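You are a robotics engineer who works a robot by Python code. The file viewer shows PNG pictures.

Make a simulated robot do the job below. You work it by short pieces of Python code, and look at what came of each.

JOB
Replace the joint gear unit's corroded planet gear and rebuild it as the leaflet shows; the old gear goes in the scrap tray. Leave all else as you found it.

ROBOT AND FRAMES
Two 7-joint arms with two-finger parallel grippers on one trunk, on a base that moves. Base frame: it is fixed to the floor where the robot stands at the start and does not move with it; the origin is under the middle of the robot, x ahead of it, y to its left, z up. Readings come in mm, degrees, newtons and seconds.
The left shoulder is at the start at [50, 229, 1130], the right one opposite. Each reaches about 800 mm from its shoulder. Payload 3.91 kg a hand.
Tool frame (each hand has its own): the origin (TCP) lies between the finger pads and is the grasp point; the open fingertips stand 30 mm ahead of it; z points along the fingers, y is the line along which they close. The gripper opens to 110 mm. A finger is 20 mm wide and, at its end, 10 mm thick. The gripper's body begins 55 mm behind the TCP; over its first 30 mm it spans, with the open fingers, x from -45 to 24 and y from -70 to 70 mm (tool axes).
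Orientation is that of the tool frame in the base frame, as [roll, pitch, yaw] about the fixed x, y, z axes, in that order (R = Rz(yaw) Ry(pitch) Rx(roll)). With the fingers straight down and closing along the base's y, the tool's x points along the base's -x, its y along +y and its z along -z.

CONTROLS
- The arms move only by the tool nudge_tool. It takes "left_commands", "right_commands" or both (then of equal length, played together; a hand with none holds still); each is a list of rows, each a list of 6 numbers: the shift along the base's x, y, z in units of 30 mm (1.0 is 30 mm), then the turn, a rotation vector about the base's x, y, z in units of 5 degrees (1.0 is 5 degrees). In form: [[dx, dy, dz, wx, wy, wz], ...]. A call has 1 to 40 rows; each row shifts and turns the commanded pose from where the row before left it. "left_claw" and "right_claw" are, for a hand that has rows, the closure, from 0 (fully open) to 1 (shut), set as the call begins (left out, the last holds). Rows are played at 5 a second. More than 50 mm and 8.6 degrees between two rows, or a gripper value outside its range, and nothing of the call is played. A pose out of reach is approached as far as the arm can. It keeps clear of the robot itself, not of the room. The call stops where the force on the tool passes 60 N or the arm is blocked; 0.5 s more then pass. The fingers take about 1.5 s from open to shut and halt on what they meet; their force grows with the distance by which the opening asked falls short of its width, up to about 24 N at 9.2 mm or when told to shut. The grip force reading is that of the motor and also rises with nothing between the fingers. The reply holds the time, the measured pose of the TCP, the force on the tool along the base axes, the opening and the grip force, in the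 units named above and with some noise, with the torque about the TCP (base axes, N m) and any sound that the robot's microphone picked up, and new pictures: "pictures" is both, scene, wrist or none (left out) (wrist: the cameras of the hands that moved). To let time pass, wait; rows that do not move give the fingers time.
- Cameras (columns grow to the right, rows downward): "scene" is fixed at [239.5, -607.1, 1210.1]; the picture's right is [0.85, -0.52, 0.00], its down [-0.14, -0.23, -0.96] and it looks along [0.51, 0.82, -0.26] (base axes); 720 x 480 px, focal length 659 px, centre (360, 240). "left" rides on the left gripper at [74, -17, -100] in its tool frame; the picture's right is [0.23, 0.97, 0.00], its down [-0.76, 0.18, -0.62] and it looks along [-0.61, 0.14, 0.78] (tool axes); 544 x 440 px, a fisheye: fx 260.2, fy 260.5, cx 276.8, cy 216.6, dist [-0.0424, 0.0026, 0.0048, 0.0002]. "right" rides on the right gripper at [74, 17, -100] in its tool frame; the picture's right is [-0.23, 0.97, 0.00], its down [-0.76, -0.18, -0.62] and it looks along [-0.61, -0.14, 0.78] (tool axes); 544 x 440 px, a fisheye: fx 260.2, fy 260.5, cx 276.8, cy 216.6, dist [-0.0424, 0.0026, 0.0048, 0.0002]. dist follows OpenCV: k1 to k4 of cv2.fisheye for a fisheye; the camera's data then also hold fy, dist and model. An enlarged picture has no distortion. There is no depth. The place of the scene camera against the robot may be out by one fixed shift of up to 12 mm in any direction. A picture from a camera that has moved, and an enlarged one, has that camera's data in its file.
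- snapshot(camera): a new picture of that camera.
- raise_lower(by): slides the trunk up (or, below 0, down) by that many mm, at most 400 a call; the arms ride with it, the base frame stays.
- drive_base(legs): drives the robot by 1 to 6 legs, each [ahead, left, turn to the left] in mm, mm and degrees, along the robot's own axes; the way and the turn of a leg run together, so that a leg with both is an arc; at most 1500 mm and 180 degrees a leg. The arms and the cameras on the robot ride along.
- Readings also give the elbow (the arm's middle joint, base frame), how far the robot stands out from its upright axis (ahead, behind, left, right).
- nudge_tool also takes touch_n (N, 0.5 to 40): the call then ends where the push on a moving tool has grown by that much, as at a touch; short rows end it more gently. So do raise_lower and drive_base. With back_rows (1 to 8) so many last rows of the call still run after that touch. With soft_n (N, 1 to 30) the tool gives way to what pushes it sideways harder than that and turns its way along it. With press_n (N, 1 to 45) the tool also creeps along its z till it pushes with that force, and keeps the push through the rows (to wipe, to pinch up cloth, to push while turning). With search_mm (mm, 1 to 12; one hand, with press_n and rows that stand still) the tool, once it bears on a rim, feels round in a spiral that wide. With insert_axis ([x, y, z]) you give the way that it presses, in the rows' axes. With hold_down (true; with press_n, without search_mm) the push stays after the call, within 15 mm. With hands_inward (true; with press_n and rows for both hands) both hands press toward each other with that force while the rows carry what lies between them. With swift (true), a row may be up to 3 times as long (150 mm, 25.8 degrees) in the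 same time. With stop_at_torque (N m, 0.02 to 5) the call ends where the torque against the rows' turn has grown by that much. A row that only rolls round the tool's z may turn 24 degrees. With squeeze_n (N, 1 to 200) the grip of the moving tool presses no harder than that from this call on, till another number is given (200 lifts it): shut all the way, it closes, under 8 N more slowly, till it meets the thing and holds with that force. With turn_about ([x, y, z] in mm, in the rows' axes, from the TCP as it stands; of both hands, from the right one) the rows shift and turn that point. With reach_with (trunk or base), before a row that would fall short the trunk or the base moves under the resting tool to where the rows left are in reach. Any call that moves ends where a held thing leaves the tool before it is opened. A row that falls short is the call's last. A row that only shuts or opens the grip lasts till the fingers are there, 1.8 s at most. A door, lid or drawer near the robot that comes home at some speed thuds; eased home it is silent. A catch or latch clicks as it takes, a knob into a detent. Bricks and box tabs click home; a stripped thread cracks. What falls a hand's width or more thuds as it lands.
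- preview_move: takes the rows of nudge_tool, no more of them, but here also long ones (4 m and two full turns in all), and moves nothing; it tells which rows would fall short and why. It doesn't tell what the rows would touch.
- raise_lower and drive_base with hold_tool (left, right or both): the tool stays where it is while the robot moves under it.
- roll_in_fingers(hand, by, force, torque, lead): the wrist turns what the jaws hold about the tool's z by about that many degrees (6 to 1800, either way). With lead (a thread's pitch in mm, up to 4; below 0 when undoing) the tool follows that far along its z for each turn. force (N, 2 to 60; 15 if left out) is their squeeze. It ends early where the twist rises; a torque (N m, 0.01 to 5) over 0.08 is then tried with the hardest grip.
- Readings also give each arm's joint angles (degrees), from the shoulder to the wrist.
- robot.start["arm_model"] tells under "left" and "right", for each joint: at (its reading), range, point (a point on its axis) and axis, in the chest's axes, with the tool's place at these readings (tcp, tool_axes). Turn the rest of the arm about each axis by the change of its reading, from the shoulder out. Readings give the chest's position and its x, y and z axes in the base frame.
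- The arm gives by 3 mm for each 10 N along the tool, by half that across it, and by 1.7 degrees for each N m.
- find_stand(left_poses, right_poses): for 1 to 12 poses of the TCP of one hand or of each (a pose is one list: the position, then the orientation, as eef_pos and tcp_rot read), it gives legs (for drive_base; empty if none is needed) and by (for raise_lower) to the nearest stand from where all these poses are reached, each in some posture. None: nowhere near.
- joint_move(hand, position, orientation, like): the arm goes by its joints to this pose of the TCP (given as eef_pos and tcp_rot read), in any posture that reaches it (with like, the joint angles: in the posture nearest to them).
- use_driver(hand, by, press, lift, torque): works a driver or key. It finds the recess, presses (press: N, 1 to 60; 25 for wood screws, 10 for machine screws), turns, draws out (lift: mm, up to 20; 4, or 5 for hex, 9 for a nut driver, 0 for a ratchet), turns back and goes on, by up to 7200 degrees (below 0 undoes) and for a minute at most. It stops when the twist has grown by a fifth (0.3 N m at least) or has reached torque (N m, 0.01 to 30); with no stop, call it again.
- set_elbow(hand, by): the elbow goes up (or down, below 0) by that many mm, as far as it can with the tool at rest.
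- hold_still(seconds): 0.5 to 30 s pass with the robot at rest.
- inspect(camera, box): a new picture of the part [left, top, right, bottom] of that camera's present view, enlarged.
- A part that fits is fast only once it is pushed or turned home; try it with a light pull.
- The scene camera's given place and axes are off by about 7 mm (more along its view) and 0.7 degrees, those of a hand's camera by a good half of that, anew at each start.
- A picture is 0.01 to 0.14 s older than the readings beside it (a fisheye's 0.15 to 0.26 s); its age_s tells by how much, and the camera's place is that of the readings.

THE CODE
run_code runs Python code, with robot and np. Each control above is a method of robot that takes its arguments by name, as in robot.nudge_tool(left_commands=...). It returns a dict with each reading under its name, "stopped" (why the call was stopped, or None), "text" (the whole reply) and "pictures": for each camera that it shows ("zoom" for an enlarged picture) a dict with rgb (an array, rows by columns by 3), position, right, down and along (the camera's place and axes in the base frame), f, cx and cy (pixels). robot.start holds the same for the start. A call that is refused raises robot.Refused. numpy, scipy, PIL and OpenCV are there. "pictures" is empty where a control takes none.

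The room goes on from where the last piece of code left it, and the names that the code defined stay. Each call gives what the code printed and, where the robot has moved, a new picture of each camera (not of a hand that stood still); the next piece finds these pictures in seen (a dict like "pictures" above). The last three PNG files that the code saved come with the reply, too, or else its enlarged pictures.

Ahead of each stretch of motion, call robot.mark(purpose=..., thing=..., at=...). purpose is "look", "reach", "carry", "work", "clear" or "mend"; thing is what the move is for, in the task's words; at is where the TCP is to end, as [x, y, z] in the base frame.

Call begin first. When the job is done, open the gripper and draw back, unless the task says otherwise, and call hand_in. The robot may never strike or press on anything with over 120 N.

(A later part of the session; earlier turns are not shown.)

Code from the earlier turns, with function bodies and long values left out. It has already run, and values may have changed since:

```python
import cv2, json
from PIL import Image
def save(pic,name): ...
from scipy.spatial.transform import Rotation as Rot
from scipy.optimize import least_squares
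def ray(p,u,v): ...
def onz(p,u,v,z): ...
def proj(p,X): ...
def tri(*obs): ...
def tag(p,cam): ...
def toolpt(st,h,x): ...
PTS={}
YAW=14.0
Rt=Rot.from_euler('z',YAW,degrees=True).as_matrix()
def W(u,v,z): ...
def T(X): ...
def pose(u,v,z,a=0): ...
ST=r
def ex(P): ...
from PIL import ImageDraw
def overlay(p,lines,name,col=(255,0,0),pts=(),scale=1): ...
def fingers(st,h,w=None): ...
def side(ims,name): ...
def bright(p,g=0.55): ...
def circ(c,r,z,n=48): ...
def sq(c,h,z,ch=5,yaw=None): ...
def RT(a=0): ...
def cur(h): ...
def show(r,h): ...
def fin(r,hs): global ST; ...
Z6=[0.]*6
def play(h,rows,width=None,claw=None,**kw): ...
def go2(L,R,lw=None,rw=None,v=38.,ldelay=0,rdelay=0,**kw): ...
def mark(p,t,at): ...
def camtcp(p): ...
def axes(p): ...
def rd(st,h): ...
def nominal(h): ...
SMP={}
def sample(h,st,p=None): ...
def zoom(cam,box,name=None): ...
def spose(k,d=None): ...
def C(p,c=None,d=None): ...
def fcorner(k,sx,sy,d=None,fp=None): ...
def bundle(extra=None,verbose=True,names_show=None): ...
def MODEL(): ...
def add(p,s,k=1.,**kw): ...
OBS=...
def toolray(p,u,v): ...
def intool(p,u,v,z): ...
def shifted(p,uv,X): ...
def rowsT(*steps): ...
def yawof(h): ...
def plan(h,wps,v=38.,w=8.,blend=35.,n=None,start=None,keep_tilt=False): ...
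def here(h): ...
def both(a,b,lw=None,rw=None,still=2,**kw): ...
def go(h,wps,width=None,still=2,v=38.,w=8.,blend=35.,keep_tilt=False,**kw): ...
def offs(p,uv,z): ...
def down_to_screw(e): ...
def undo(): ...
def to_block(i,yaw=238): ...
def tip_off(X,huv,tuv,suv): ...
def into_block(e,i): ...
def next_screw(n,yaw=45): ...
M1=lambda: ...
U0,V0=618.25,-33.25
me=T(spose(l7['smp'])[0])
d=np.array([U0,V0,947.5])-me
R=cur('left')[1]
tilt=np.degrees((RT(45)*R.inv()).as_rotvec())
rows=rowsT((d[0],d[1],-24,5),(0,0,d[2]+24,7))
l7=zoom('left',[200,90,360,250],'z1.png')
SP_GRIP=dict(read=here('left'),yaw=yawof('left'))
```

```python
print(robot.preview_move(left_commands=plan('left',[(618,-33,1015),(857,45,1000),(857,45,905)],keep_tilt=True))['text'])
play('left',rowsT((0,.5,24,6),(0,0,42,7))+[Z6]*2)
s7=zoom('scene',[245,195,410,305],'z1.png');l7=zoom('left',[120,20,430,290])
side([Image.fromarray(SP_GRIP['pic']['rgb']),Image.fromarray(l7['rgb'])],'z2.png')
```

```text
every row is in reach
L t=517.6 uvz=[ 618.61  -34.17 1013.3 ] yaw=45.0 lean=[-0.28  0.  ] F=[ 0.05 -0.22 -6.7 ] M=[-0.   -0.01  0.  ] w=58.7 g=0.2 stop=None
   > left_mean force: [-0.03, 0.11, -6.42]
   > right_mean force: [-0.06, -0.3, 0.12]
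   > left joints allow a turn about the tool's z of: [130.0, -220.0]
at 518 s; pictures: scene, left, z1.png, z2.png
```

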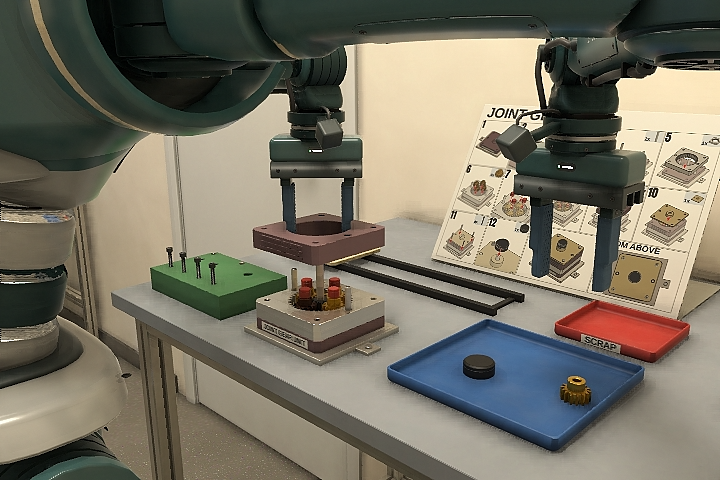

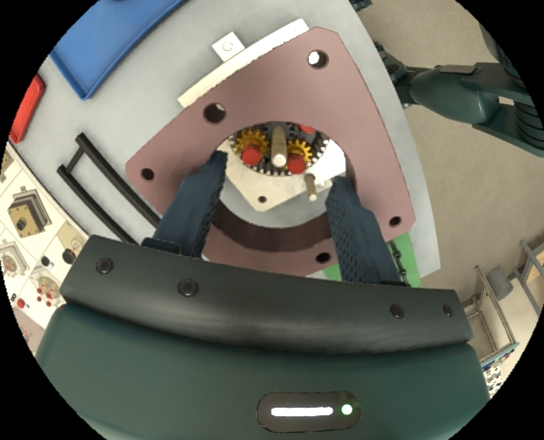

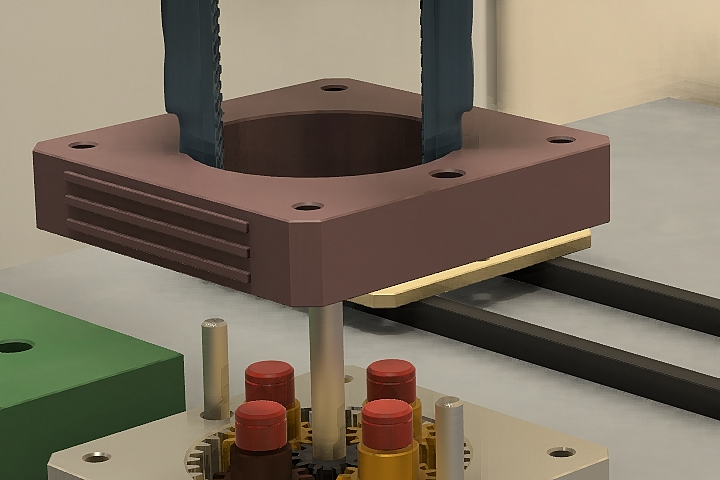

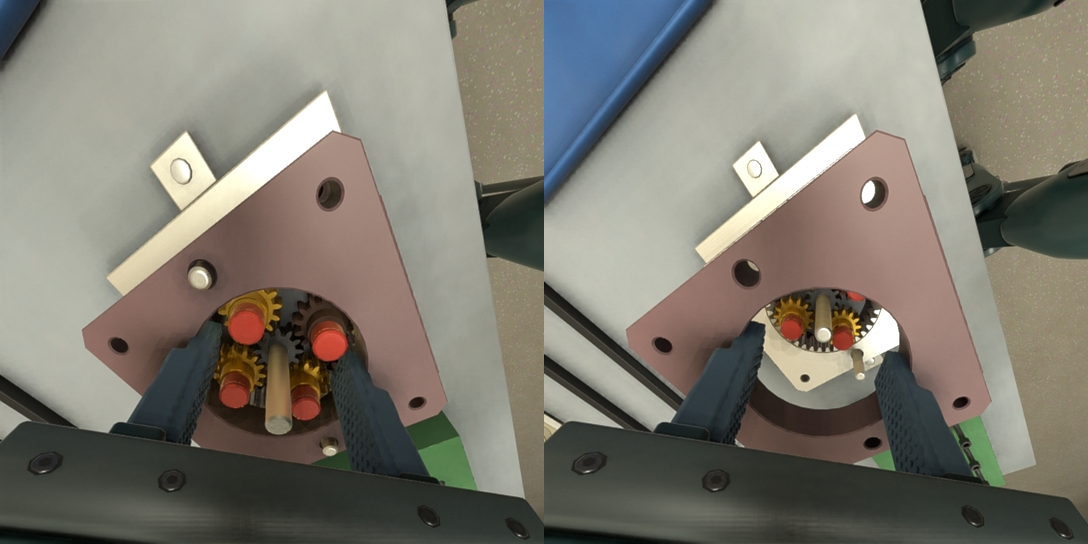

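```python
SP_UP=dict(read=here('left'),pic=l7,spic=s7)
CN=T(PTS['capN'])
a=plan('left',[(780,20,1015),(857,45,985),(857,45,914)],v=22,blend=50,keep_tilt=True)
b=[Z6]*8+plan('right',[(610,-110,1020,0),(CN[0],CN[1],1010,0),(CN[0],CN[1],978,0)],v=34,blend=30)
mark('reach','red cap of the corroded gear',W(CN[0],CN[1],946.5))
both(a,b,rw=30)
r7=zoom('right',[215,100,345,230],'z1.png');s7=zoom('scene',[260,245,380,325],'z2.png');s8=zoom('scene',[340,220,460,300],'z3.png')
```

```text
L t=523.1 uvz=[857.63  44.44 914.3 ] yaw=45.0 lean=[-0.28  0.  ] F=[-0.56  1.07 -6.6 ] M=[ 0.01  0.01 -0.03] w=58.7 g=0.1 stop=None
R t=523.1 uvz=[593.51 -35.64 978.7 ] yaw=-0.1 lean=[ 0.1 -0.1] F=[-0.02 -0.1  -0.3 ] M=[ 0.03 -0.01 -0.04] w=30.4 g=0.0 stop=None
   > left_mean force: [0.04, 0.18, -6.59]
   > right_mean force: [-0.11, 0.14, 0.03]
   > left joints allow a turn about the tool's z of: [70.0, -270.0]
   > right joints allow a turn about the tool's z of: [260.0, -90.0]
at 524 s; pictures: scene, right, left, z1.png, z2.png, z3.png
```

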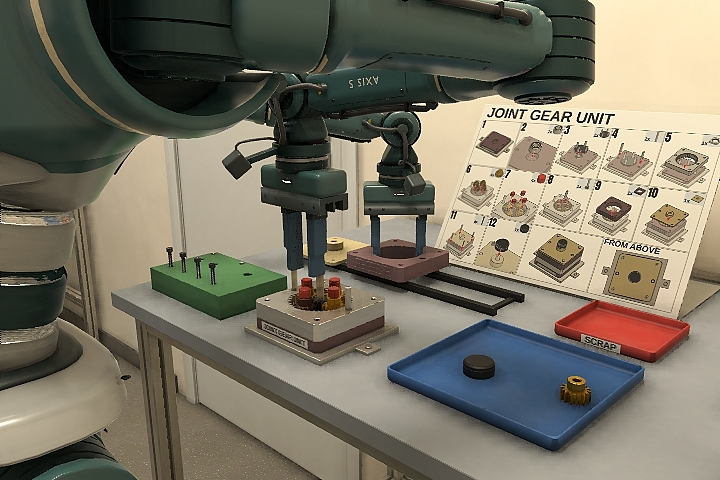

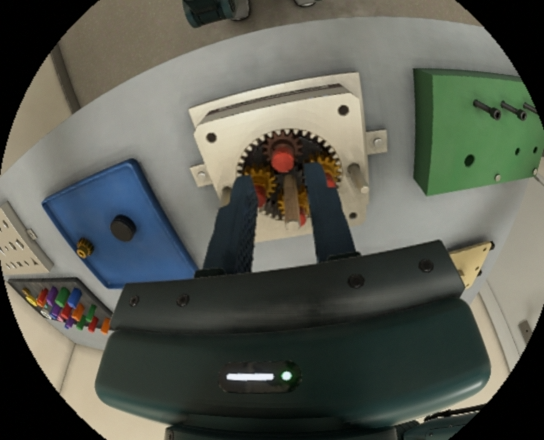

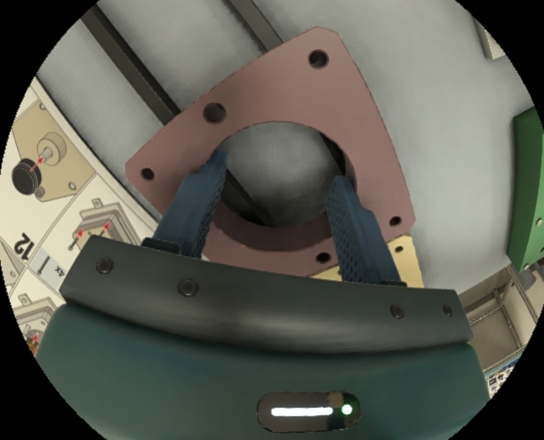

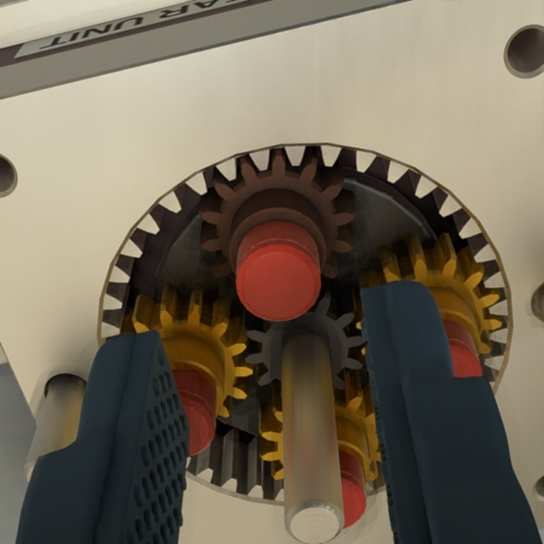

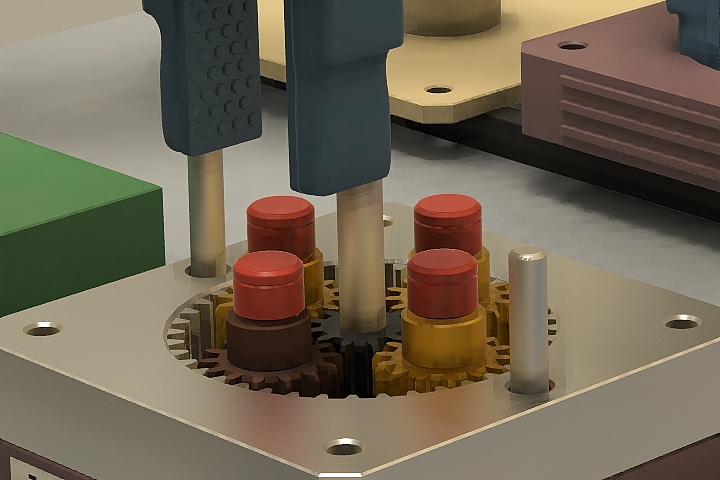

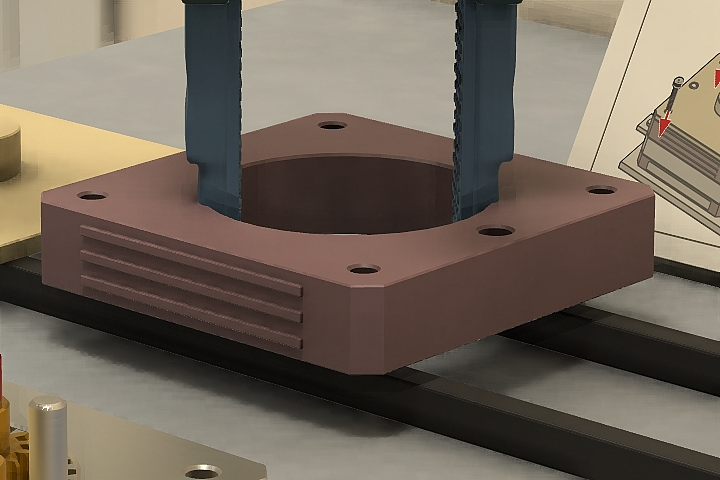

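```python
r8=zoom('right',[180,70,400,260])
rOld=zoom('right',[250,120,320,190])
sIn=s7
overlay(r8,[],'z1.png',scale=1.5)
save(bright(rOld,.6),'z2.png')
overlay(bright(sIn,.8),[circ(PTS['capN'],7.5,z) for z in (926.5,914.5)]+[circ(PTS['capN'],9.3,z) for z in (913.5,903.5)]+[circ(W(U0,V0,0),44,905.5)],'z3.png',scale=1.5)
```

```text
at 526 s; pictures: z1.png, z2.png, z3.png
```

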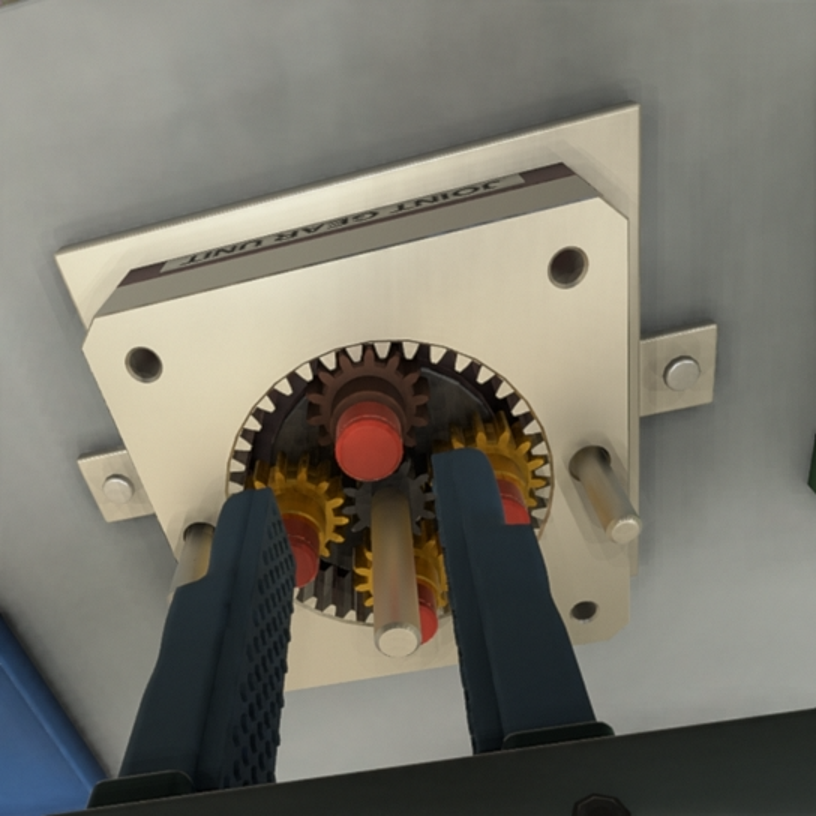

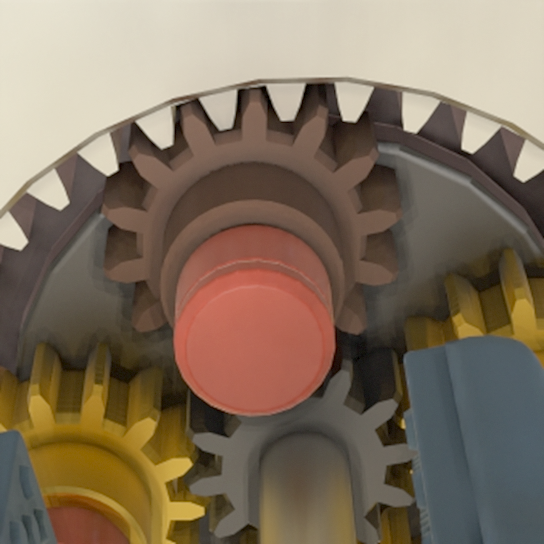

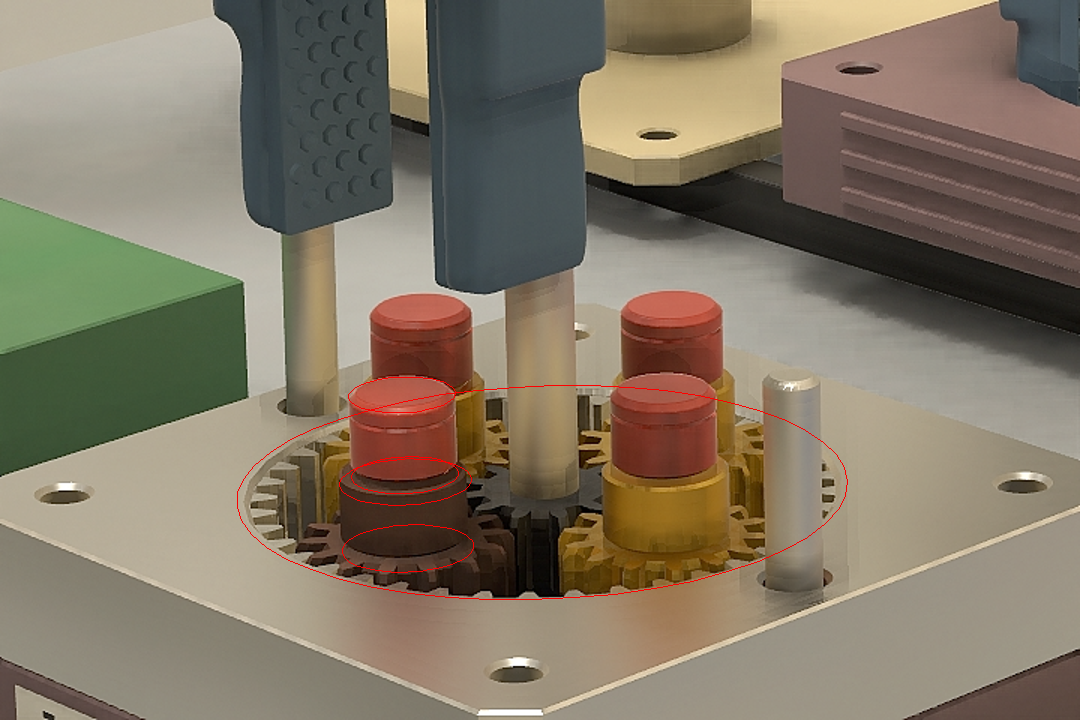

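```python
add(r8,.25,1.5,rNL=(568,267),rNR=(143.5,364),rFL=(584,610),bL=(682,373),bR=(118,489),dL=(626,530),pNL=(638,104))
add(r7,.2,capN=(278,283),sun=(314,522))
add(sIn,.25,1.5,rNL=(64,493),rNR=(516,670),rFR=(1024,482),rFL=(572,331))
add(SP_UP['spic'],.25,rNL=(96,457),rFR=(563,452))
OBS=[o for o in OBS if o[1] not in ('rFR',)]
def ex(P):
    z=np.array([P[n][2] for n in ('h1','h2','h3','h4','hb','hd1','hd2','g1','g2','g3')])
    z2=np.array([P[n][2] for n in ('sNL','sNR','sFL','sFR')]);z3=np.array([P[n][2] for n in ('rNL','rNR','rFL')])
    return np.concatenate([(z-z.mean())/.3,(z2-z2.mean())/.2,(z3-z3.mean())/.2,[(P['dL'][2]-P['dR'][2])/.2,(P['bL'][2]-P['bR'][2])/.3],(P['g1']-P['g1b'])[:2]/.3,(P['g2']-P['g2b'])[:2]/.3])
bundle(ex,names_show=('sNL','sNR','sFL','sFR','dL','dR','capL','capF','capN','capR','sun','rNL','rNR','rFL'))
def topview(p,c,z,half=22,ppm=16,g=.6,q=None):
    """view from above: u up, v to the left; c in table axes"""
    n=int(2*half*ppm);ii,jj=np.mgrid[0:n,0:n]
    U=c[0]+(n/2-ii-.5)/ppm;V=c[1]+(n/2-jj-.5)/ppm
    X=np.stack([U.ravel(),V.ravel(),np.full(U.size,z)],1)@Rt.T
    uv=proj(q or C(p),X).reshape(n,n,2).astype(np.float32)-.5
    return cv2.remap(np.asarray(bright(p,g)['rgb']),uv[...,0],uv[...,1],cv2.INTER_CUBIC)
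def drawgear(img,phase,nt=16,ro=16.7,ppm=16,off=(0,0),col=(0,255,255)):
    im=Image.fromarray(img);d=ImageDraw.Draw(im);n=im.width
    f=lambda u,v:(n/2-(v+off[1])*ppm,n/2-(u+off[0])*ppm)
    for k in range(nt):
        a=np.radians(phase+360*k/nt);d.line([f((ro-2)*np.cos(a),(ro-2)*np.sin(a)),f((ro+1)*np.cos(a),(ro+1)*np.sin(a))],fill=col)
    for r in (9.1,ro): d.line([f(r*np.cos(a),r*np.sin(a)) for a in np.linspace(0,2*np.pi,90)],fill=col)
    return im
CN=T(PTS['capN'])
drawgear(topview(rOld,CN,905.8),0).save('z1.png')
Image.fromarray(topview(r7,(U0,V0),905.8,half=50,ppm=8)).save('z2.png')
```

```text
res left ('left', 0.0) pNL [-1.15 -0.06]
  res right ('right', 3.8) sNR [-0.48  0.15]
  res right ('right', 3.8) dR [-0.36  0.42]
  res scene None (('right', 3.8), -1, 1) [ 0.1  -0.94]
  res scene None (('right', 3.8), 1, 1) [ 0.08 -0.86]
  res scene None (('left', 17.4), 1, 1) [-0.46  0.77]
  res scene None (('left', 17.4), 1, -1) [-0.1   0.98]
  res left ('left', 501.3) dL [0.09 1.01]
  res right ('right', 523.1) dL [-1.43 -1.1 ]
capF [643.8  -33.39 926.76] [0.38 0.42 1.07]
capL [618.24  -7.12 926.6 ] [0.33 0.46 1.06]
capN [592.08 -33.66 926.95] [0.29 0.3  1.03]
capR [618.   -59.44 926.99] [0.33 0.34 1.06]
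dL [618.33  18.81 935.41] [0.27 0.27 1.01]
dR [618.25 -85.13 935.38] [0.3  0.27 1.02]
rFL [667.83  15.7  905.51] [0.49 0.45 1.04]
rNL [569.6   16.04 905.59] [0.31 0.4  1.03]
rNR [569.54 -82.15 905.59] [0.34 0.36 1.03]
sFL [667.42  15.84 941.28] [0.34 0.31 1.02]
sFR [667.11 -81.95 941.22] [0.37 0.35 1.02]
sNL [569.35  15.66 941.4 ] [0.27 0.27 1.  ]
sNR [569.39 -82.06 941.36] [0.29 0.3  1.01]
sun [618.52 -33.49 961.16] [0.31 0.32 1.03]
scene [-6.28  2.83  5.15 -0.02 -0.52  0.51] [1.28 1.44 1.49 0.08 0.09 0.08]
left [-1.12  0.28  6.45  0.31 -0.21 -0.05] [0.32 0.66 0.84 0.11 0.1  0.08]
right [-1.65 -1.78 -7.31 -0.35 -0.05 -0.59] [0.33 0.68 0.84 0.11 0.1  0.08]
FP [ 9.88 29.89  1.06] [0.09 0.94 0.15]
('left', 0.0) [ 0.12 -0.    0.26  0.01 -0.04 -0.  ] [ 442.4   118.66 1072.23]
('left', 2.2) [-1.05 -0.39  0.36 -0.06  0.05 -0.01] [ 673.84  215.64 1072.92]
('left', 17.4) [-0.69  0.25 -0.57  0.06  0.08 -0.05] [568.52  15.13 982.02]
('left', 485.9) [ 0.32  0.44  0.31  0.   -0.04  0.03] [619.96 -32.81 999.5 ]
('left', 501.3) [ 0.5  -0.42  0.63 -0.01 -0.04  0.02] [617.14 -31.79 993.31]
('right', 0.0) [-0.26  0.73 -0.26  0.01  0.02  0.02] [ 370.88 -189.94 1090.07]
('right', 2.2) [-0.25  0.16 -0.26  0.02  0.01  0.01] [ 680.96 -100.93 1090.41]
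('right', 3.8) [ 0.45  0.3  -0.47 -0.   -0.02  0.02] [ 621.55  -32.5  1009.11]
('right', 5.8) [-0.1  -0.34 -0.54 -0.03 -0.03 -0.01] [618.21 -32.15 982.81]
('right', 523.1) [-0.03 -0.35 -0.14 -0.03  0.   -0.05] [593.78 -35.47 978.85]
at 526 s; pictures: z1.png, z2.png
```

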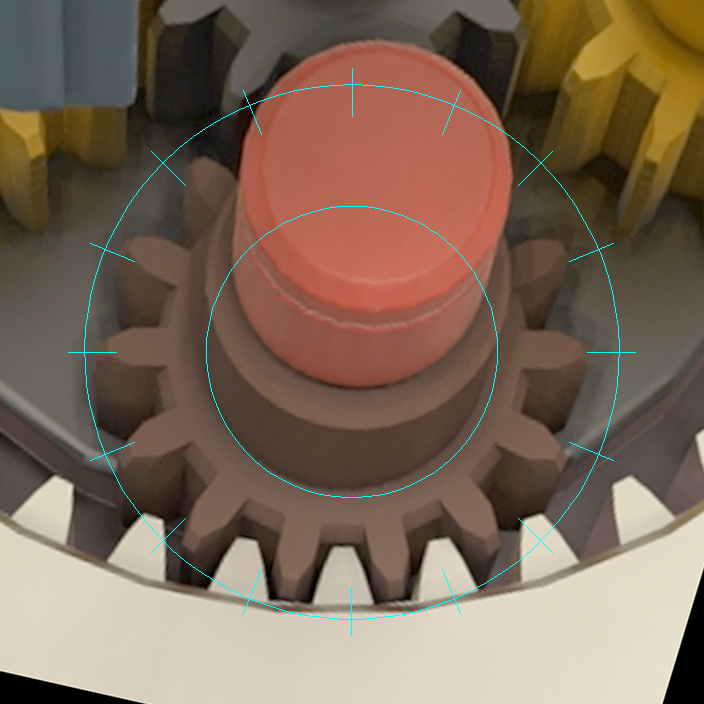

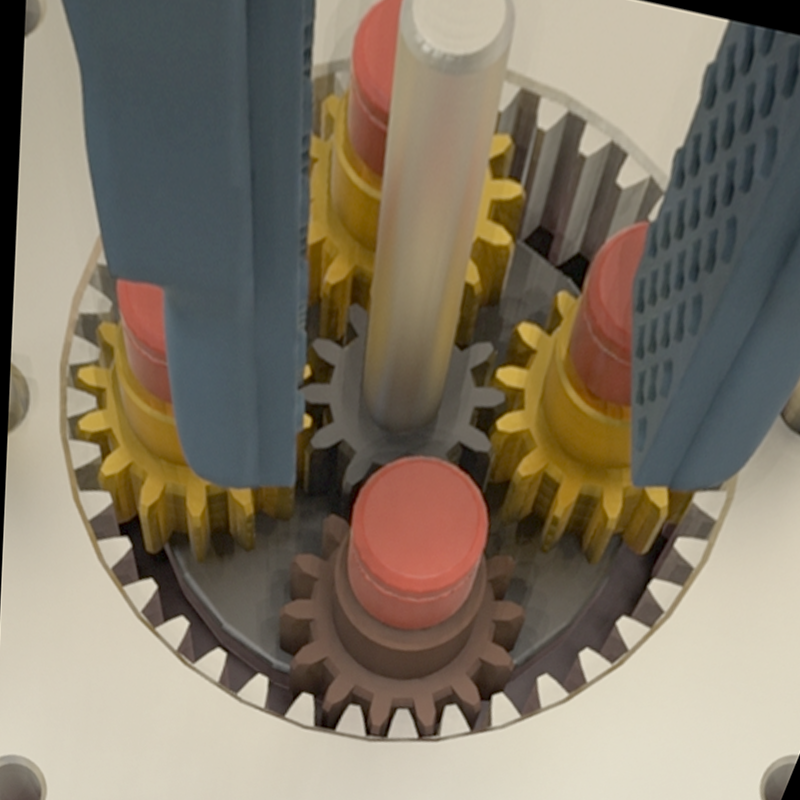

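```python
OBS=[o for o in OBS if not (o[0] is r8 and o[1]=='dL')]
me=T(spose(r7['smp'])[0]);d=np.array([CN[0],CN[1],948.7])-me;print(d)
play('right',rowsT((d[0],d[1],-18,4),(0,0,d[2]+18,4)),width=25,touch_n=3)
r9=zoom('right',[235,125,325,215],'z1.png');s9=zoom('scene',[260,245,380,325],'z2.png')
```

```text
[ -1.7    1.81 -30.15]
R t=529.9 uvz=[589.46 -34.12 949.9 ] yaw=-0.1 lean=[ 0.1 -0.1] F=[0.1  0.39 0.  ] M=[ 0.   -0.02  0.03] w=25.2 g=0.1 stop=None
   > right joints allow a turn about the tool's z of: [270.0, -90.0]
at 530 s; pictures: scene, right, z1.png, z2.png
```

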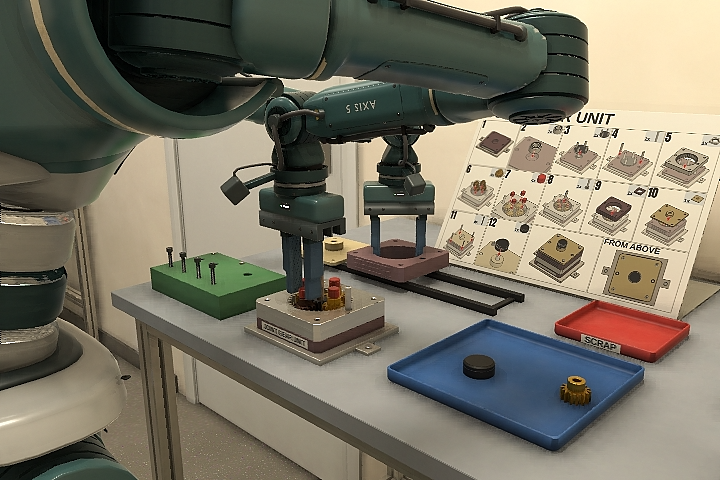

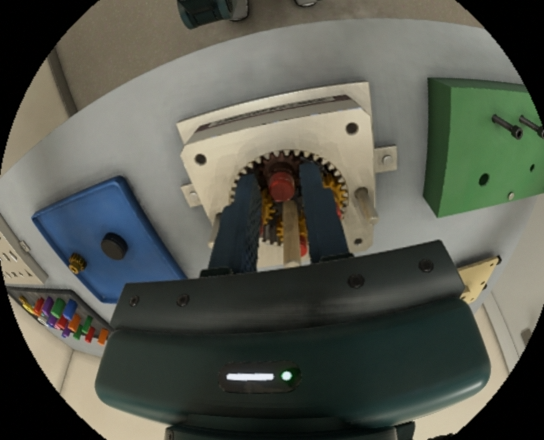

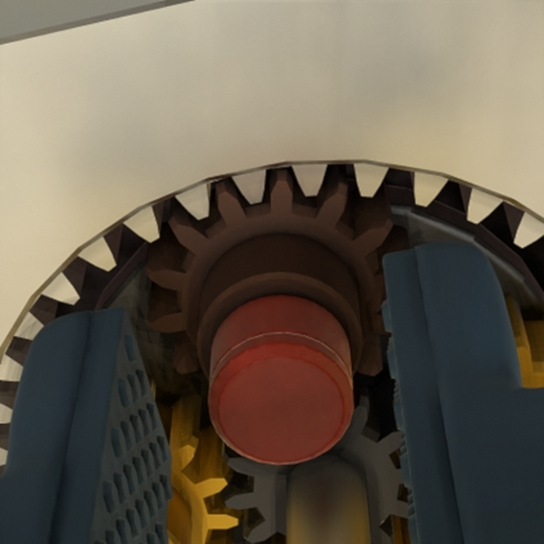

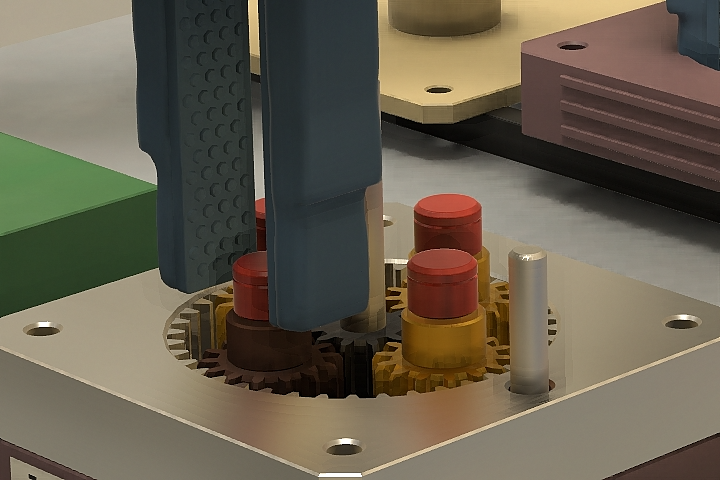

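```python
def pnp(obs,prior=1.0,verbose=True):
    """obs: (pic,name or xyz,u,v); refines the hand pose of these pictures"""
    k=obs[0][0]['smp']
    def res(d):
        r=[d/([prior]*3+[.08]*3)]
        for p,n,u,v in obs:
            X=PTS[n] if isinstance(n,str) else n;q=C(p,None,d)
            r.append((proj(q,X)[0]-[u,v])*abs((X-q['position'])@q['along'])/q['f']/.25)
        return np.concatenate(r)
    s=least_squares(res,np.zeros(6));SMP[k]['d']=s.x
    if verbose: print('pose',T(spose(k)[0]),'delta',T(s.x[:3]),s.x[3:],'res mm',(s.fun[6:]*.25).round(2))
    return T(spose(k)[0])
r10=zoom('right',[180,80,400,270])
overlay(r10,[],'z1.png',scale=1.5,pts=[PTS[n] for n in ('rNL','rNR','rFL','bL','bR','capN','dL')])
print(offs(r9,(281,402),926.9))
```

```text
[  1.2    0.71 -22.73]
at 532 s; pictures: z1.png
```

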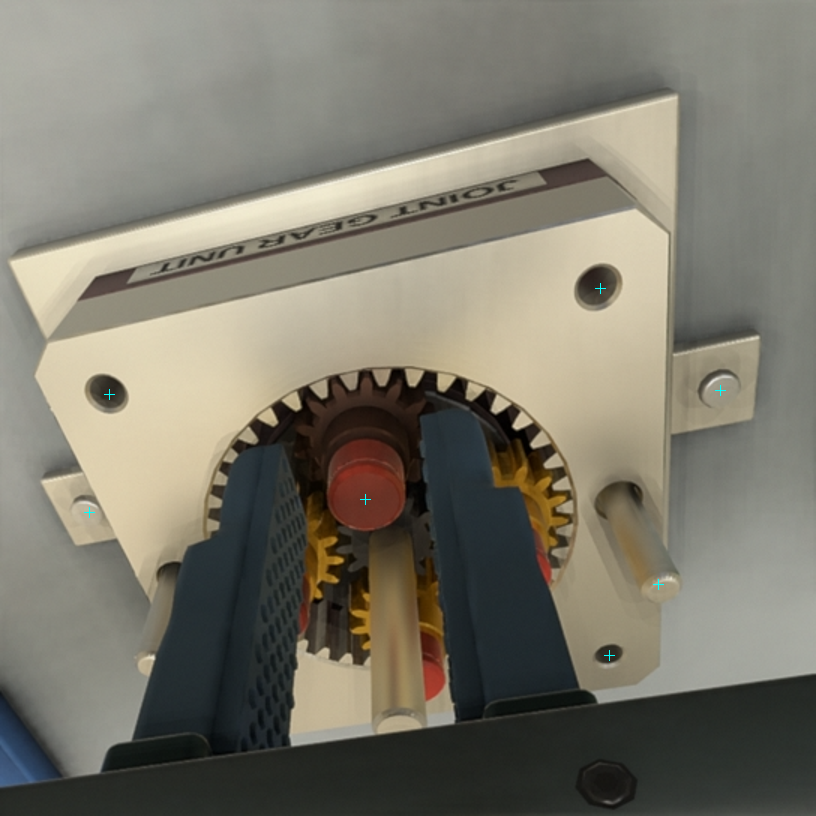

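```python
play('right',rowsT((.8,.5,-.8,1))+[Z6]*3,claw=1)
CAP_GRIP=dict(read=here('right'),pic=zoom('right',[235,125,325,215]))
mark('work','red cap of the corroded gear',cur('right')[0]+[0,0,16])
play('right',rowsT((0,0,7,5)),touch_n=25)
r9=zoom('right',[235,125,325,215],'z1.png');s9=zoom('scene',[260,245,380,325],'z2.png')
```

```text
R t=535.2 uvz=[589.96 -33.32 950.9 ] yaw=-0.2 lean=[-0.  -0.1] F=[-1.14 -1.26  0.6 ] M=[ 0.02  0.03 -0.04] w=14.1 g=23.6 stop=None
   > left_mean force: [-0.33, -0.27, -6.47]
   > right_mean force: [-0.87, -1.08, 0.61]
   > right joints allow a turn about the tool's z of: [270.0, -90.0]
R t=536.7 uvz=[591.88 -33.48 953.1 ] yaw=-0.2 lean=[-0.  -0.1] F=[ 2.5  -1.14 -7.4 ] M=[-0.07 -0.02  0.  ] w=14.1 g=23.7 stop=None
   > right joints allow a turn about the tool's z of: [270.0, -90.0]
at 537 s; pictures: scene, right, z1.png, z2.png
```

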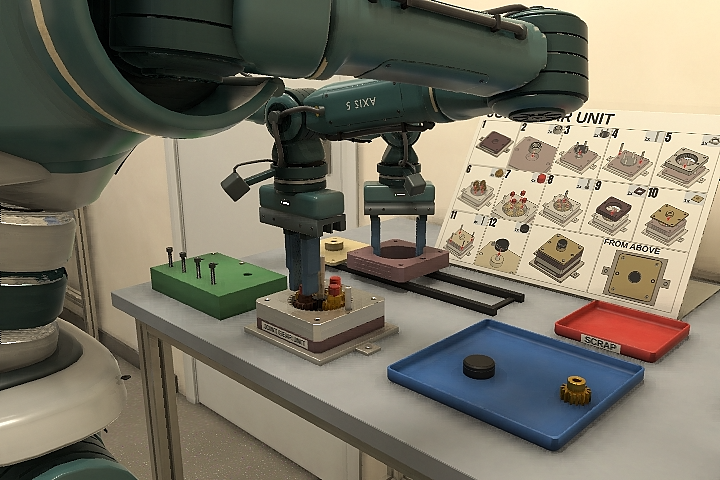

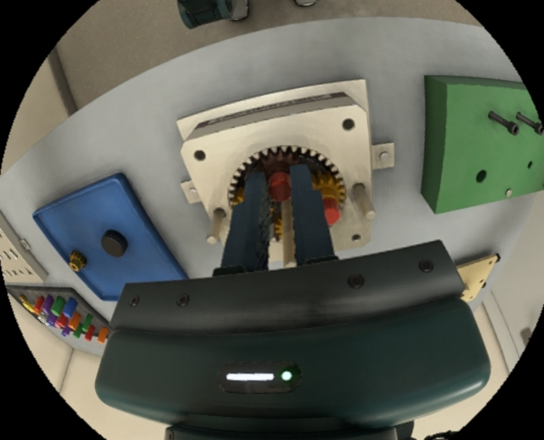

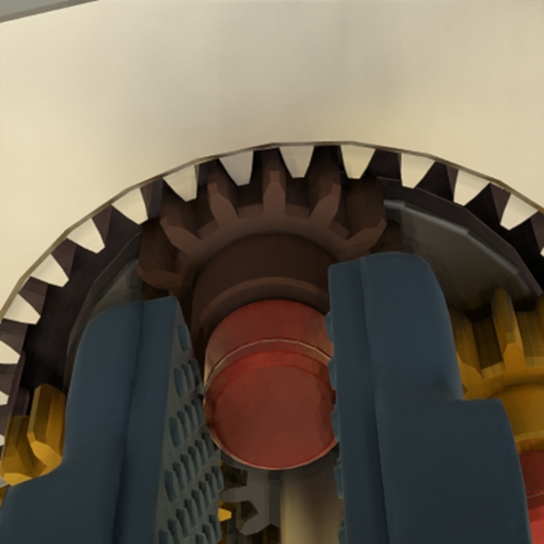

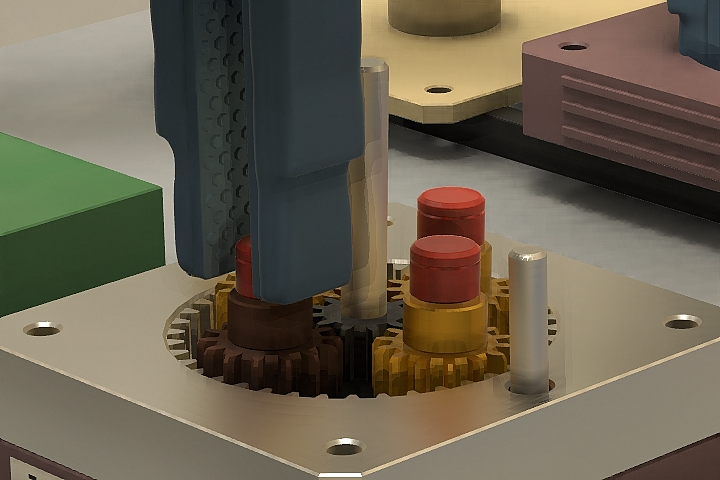

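```python
mark('mend','planet carrier',cur('right')[0]-[0,0,5])
play('right',rowsT((0,0,-7.3,5))+[Z6]*2)
s9=zoom('scene',[260,245,380,325])
side([Image.fromarray(sIn['rgb']).crop((150,150,600,480)),Image.fromarray(s9['rgb']).crop((150,150,600,480))],'z1.png')
mark('carry','spacer ring',W(857.6,44.4,908))
play('left',rowsT((0,0,-10,6)),touch_n=7)
s8=zoom('scene',[340,220,460,300],'z2.png')
```

```text
R t=538.7 uvz=[590.79 -32.08 949.1 ] yaw=-0.1 lean=[0.2 0.1] F=[0.22 0.46 3.9 ] M=[-0.04 -0.06 -0.04] w=14.1 g=24.6 stop=None
   > left_mean force: [-0.36, 0.3, -6.78]
   > right_mean force: [-0.11, -0.49, 3.78]
   > right joints allow a turn about the tool's z of: [270.0, -90.0]
L t=540.5 uvz=[857.82  45.22 908.1 ] yaw=45.0 lean=[-0.21  0.07] F=[1.26 2.57 3.  ] M=[ 0.09  0.03 -0.03] w=58.7 g=0.1 stop=None
   > left joints allow a turn about the tool's z of: [70.0, -270.0]
at 541 s; pictures: scene, right, left, z1.png, z2.png
```

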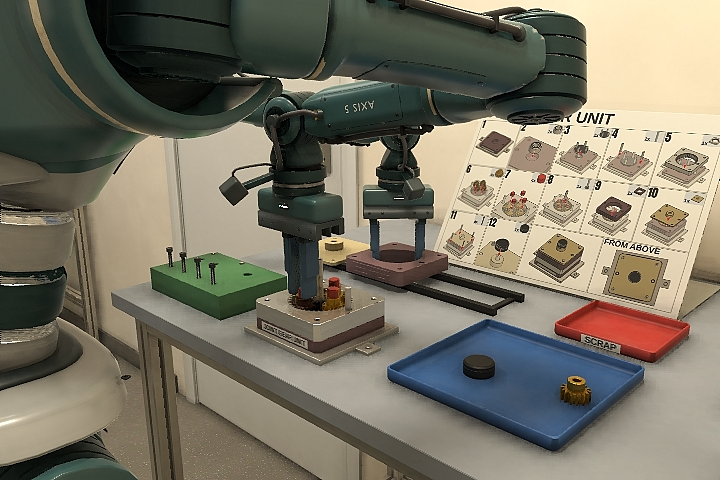

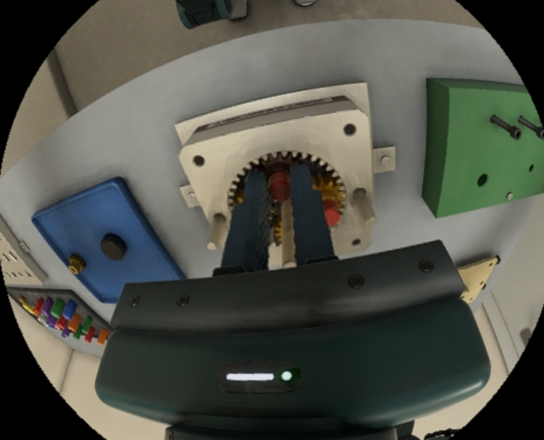

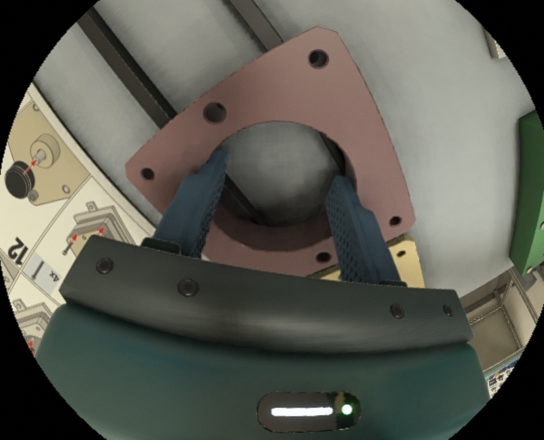

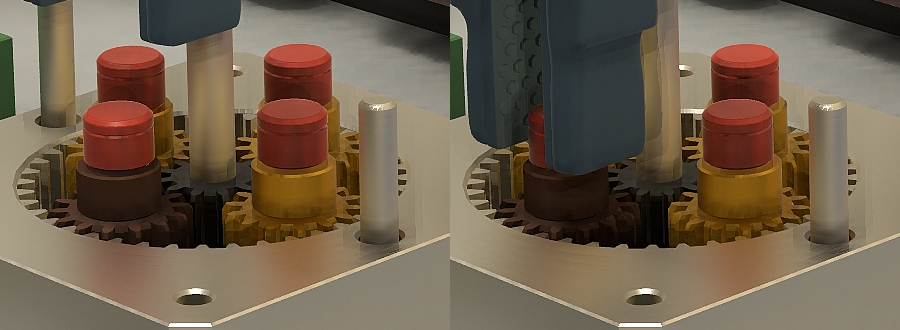

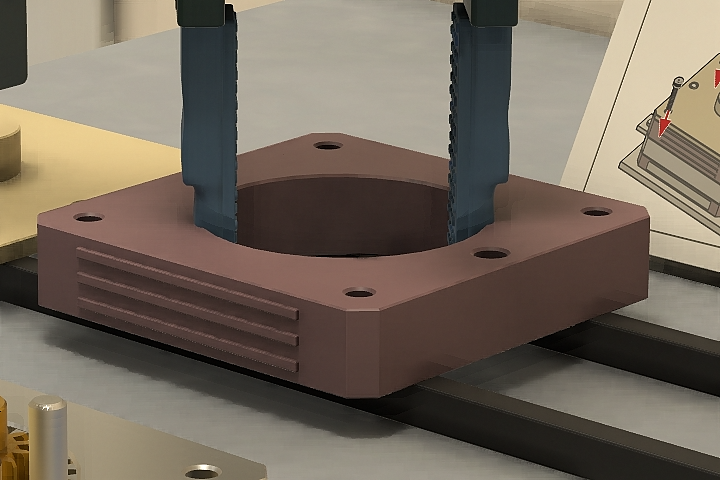

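```python
SP_PLACE=dict(read=here('left'),spic=s8)
def tiltv(th,az): a=np.radians(az+YAW);return th*np.array([-np.sin(a),np.cos(a)])
TH,AZ,YH=40,10,190
tv=tiltv(TH,AZ);RH=Rot.from_rotvec(np.radians([tv[0],tv[1],0]))*RT(YH)
print(Rt.T@RH.as_matrix())
tipoff=T(RH.apply([9.3,0,29.3]));print(tipoff)
CF=T(PTS['capF'])+[1.2,-.7,0]
hold=CF-tipoff
p=here('left')
wps=[(p[0],p[1],960,50),(790,5,1000,130,tv*.55),(*(hold+[45,8,50]),YH,tv),(*(hold+[4,1,12]),YH,tv)]
rows=plan('left',wps,v=30,blend=30)
print(len(rows),robot.preview_move(left_commands=rows+rowsT((-4,-1,-14,2)))['text'])
```

```text
[[ 0.75  0.17 -0.63]
 [ 0.13 -0.98 -0.11]
 [-0.64 -0.   -0.77]]
[-11.53  -2.03 -28.42]
23 every row is in reach
at 543 s; pictures: scene
```

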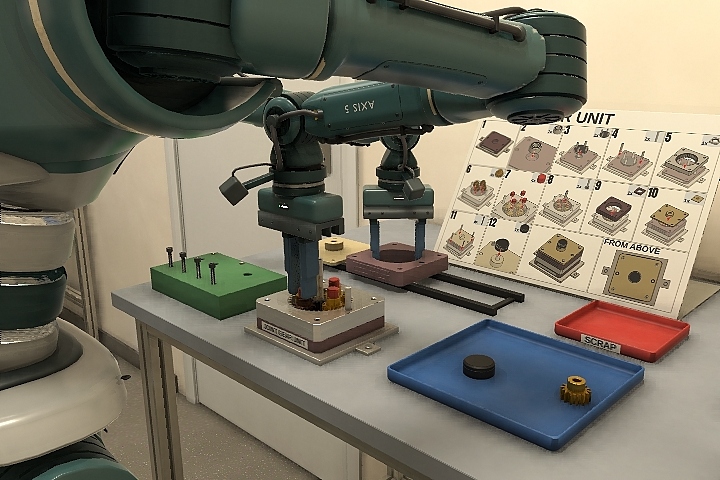

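```python
print(max(np.linalg.norm(r[3:])*5 for r in rows))
mark('clear','spacer ring',W(p[0],p[1],955))
play('left',[Z6],width=49)
mark('reach','planet carrier (to hold it down)',W(*hold))
rows=plan('left',wps,v=30,blend=30)
play('left',rows+[Z6]*2,width=1)
print(ST['left_joint angles'],ST['right_wrist_force'],here('right'),hold)
s9=zoom('scene',[260,225,410,325],'z1.png');l9=zoom('left',[215,110,345,240],'z2.png')
```

```text
7.753323191139101
L t=543.5 uvz=[857.33  46.16 905.8 ] yaw=45.0 lean=[-0.21  0.07] F=[-0.12  0.34  1.1 ] M=[0.   0.02 0.04] w=49.2 g=0.0 stop=None
   > left_mean force: [-0.2, 0.63, 0.61]
   > right_mean force: [0.75, 0.29, 3.09]
   > left joints allow a turn about the tool's z of: [70.0, -270.0]
L t=548.6 uvz=[660.88 -31.21 968.  ] yaw=-169.5 lean=[-36.27  -6.42] F=[ 0.   -0.41 -0.7 ] M=[-0.02 -0.03  0.03] w=0.0 g=17.6 stop=None
   > left_mean force: [-0.54, -0.05, -0.06]
   > right_mean force: [0.1, -0.31, 5.56]
   > left joints allow a turn about the tool's z of: [240.0, -100.0]
[69.8, 6.7, -84.0, 67.3, -72.2, 99.3, 71.9] [0.6, -1.0, 5.4] [590.69 -32.05 949.  ] [656.53 -32.05 955.19]
at 549 s; pictures: scene, left, z1.png, z2.png
```

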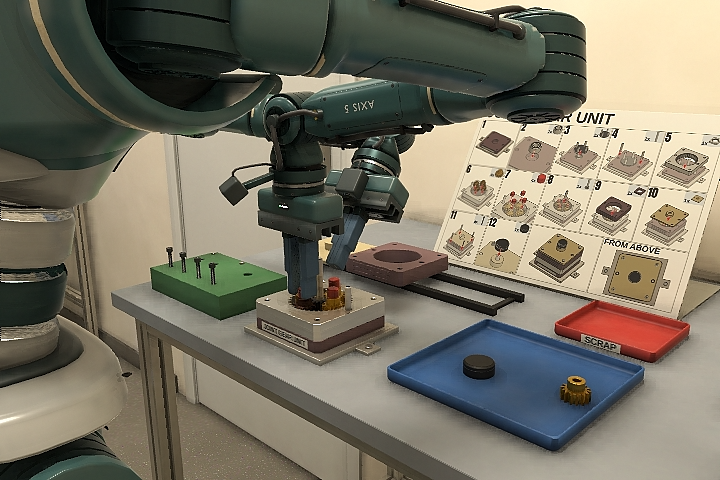

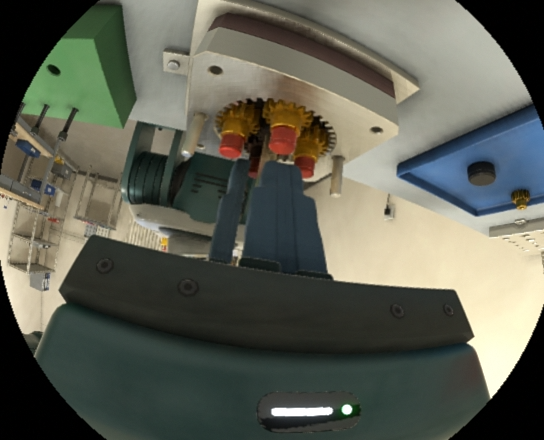

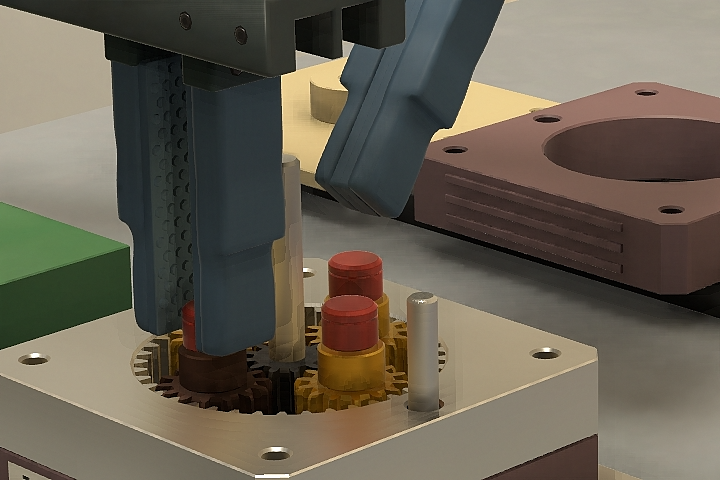

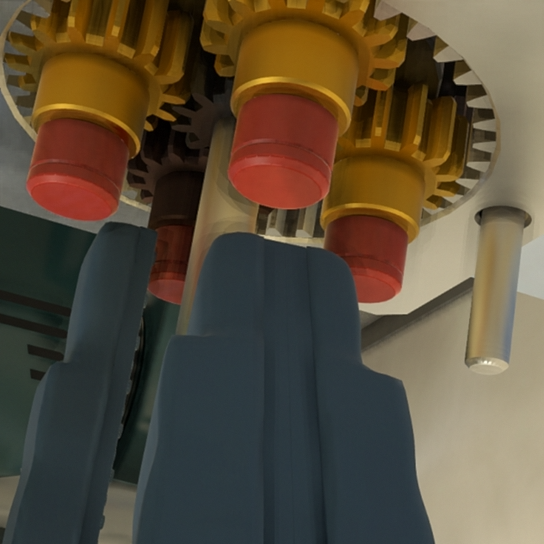

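```python
play('left',rowsT((-4.2,-.6,-9,3),(0,0,-8,5)),touch_n=2.5)
mark('work','planet carrier (hold it down)',cur('left')[0])
play('left',[Z6]*4,press_n=9,insert_axis=[0,0,-1],hold_down=True)
show(ST,'right')
s9=zoom('scene',[260,235,395,325],'z1.png');l9=zoom('left',[215,110,345,240],'z2.png')
```

```text
L t=550.5 uvz=[656.66 -33.25 955.9 ] yaw=-169.6 lean=[-36.37  -6.27] F=[-0.66  0.68  0.5 ] M=[-0.01  0.01  0.  ] w=0.0 g=18.0 stop=stopped in row 7 (left hand): the force on the tool changed by as much as was asked; the commanded pose now lies on the row's line, as far along as the tool got
   > left joints allow a turn about the tool's z of: [240.0, -100.0]
   > stopped in row 7 (left hand): the force on the tool changed by as much as was asked; the commanded pose now lies on the row's line, as far along as the tool got
L t=551.5 uvz=[657.27 -33.3  955.7 ] yaw=-169.8 lean=[-36.58  -6.38] F=[-1.43  1.7   9.6 ] M=[-0.02  0.16  0.  ] w=0.0 g=17.9 stop=None
   > left_mean force: [-1.09, 0.93, 8.17]
   > right_mean force: [1.81, 0.15, -0.08]
   > left joints allow a turn about the tool's z of: [240.0, -100.0]
R t=551.5 uvz=[591.01 -32.03 949.3 ] yaw=-0.2 lean=[ 0.2 -0. ] F=[2.13 0.29 0.1 ] M=[-0.01 -0.03 -0.02] w=14.1 g=24.2 stop=None
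at 552 s; pictures: scene, left, z1.png, z2.png
```

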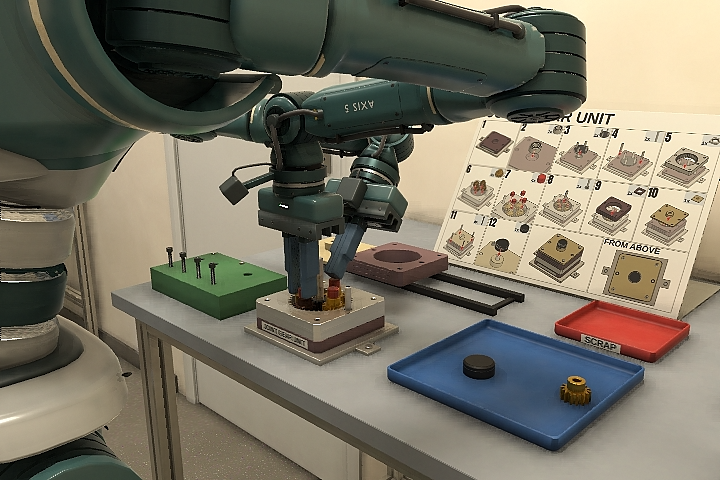

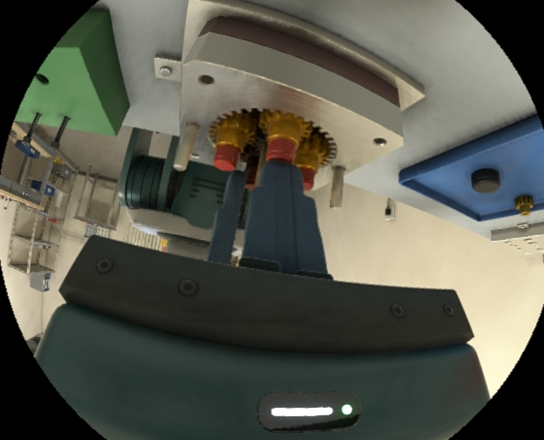

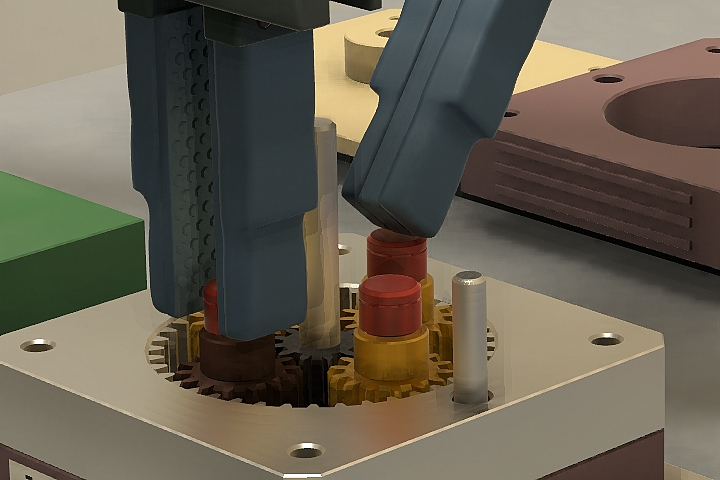

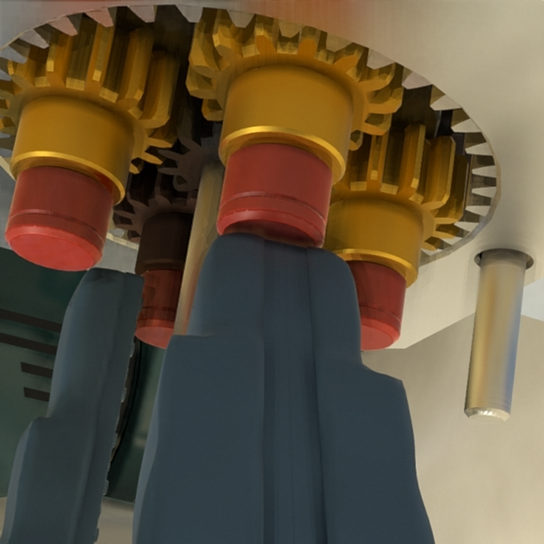

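```python
mark('work','red cap of the corroded gear',cur('right')[0]+[0,0,16])
play('right',rowsT((0,0,8,6)),touch_n=25)
show(ST,'left')
s9=zoom('scene',[260,235,395,325],'z1.png');r9=zoom('right',[235,125,325,215],'z2.png')
```

```text
R t=553.2 uvz=[589.62 -31.79 957.2 ] yaw=-0.1 lean=[ 0.1 -0. ] F=[0.02 0.1  0.  ] M=[0.01 0.06 0.01] w=14.1 g=24.3 stop=None
   > right joints allow a turn about the tool's z of: [270.0, -90.0]
   > heard: pop
L t=553.2 uvz=[657.56 -35.02 956.  ] yaw=-169.7 lean=[-36.44  -6.32] F=[0.65 0.97 8.5 ] M=[-0.01  0.08  0.  ] w=0.0 g=17.7 stop=None
at 553 s; pictures: scene, right, z1.png, z2.png
```

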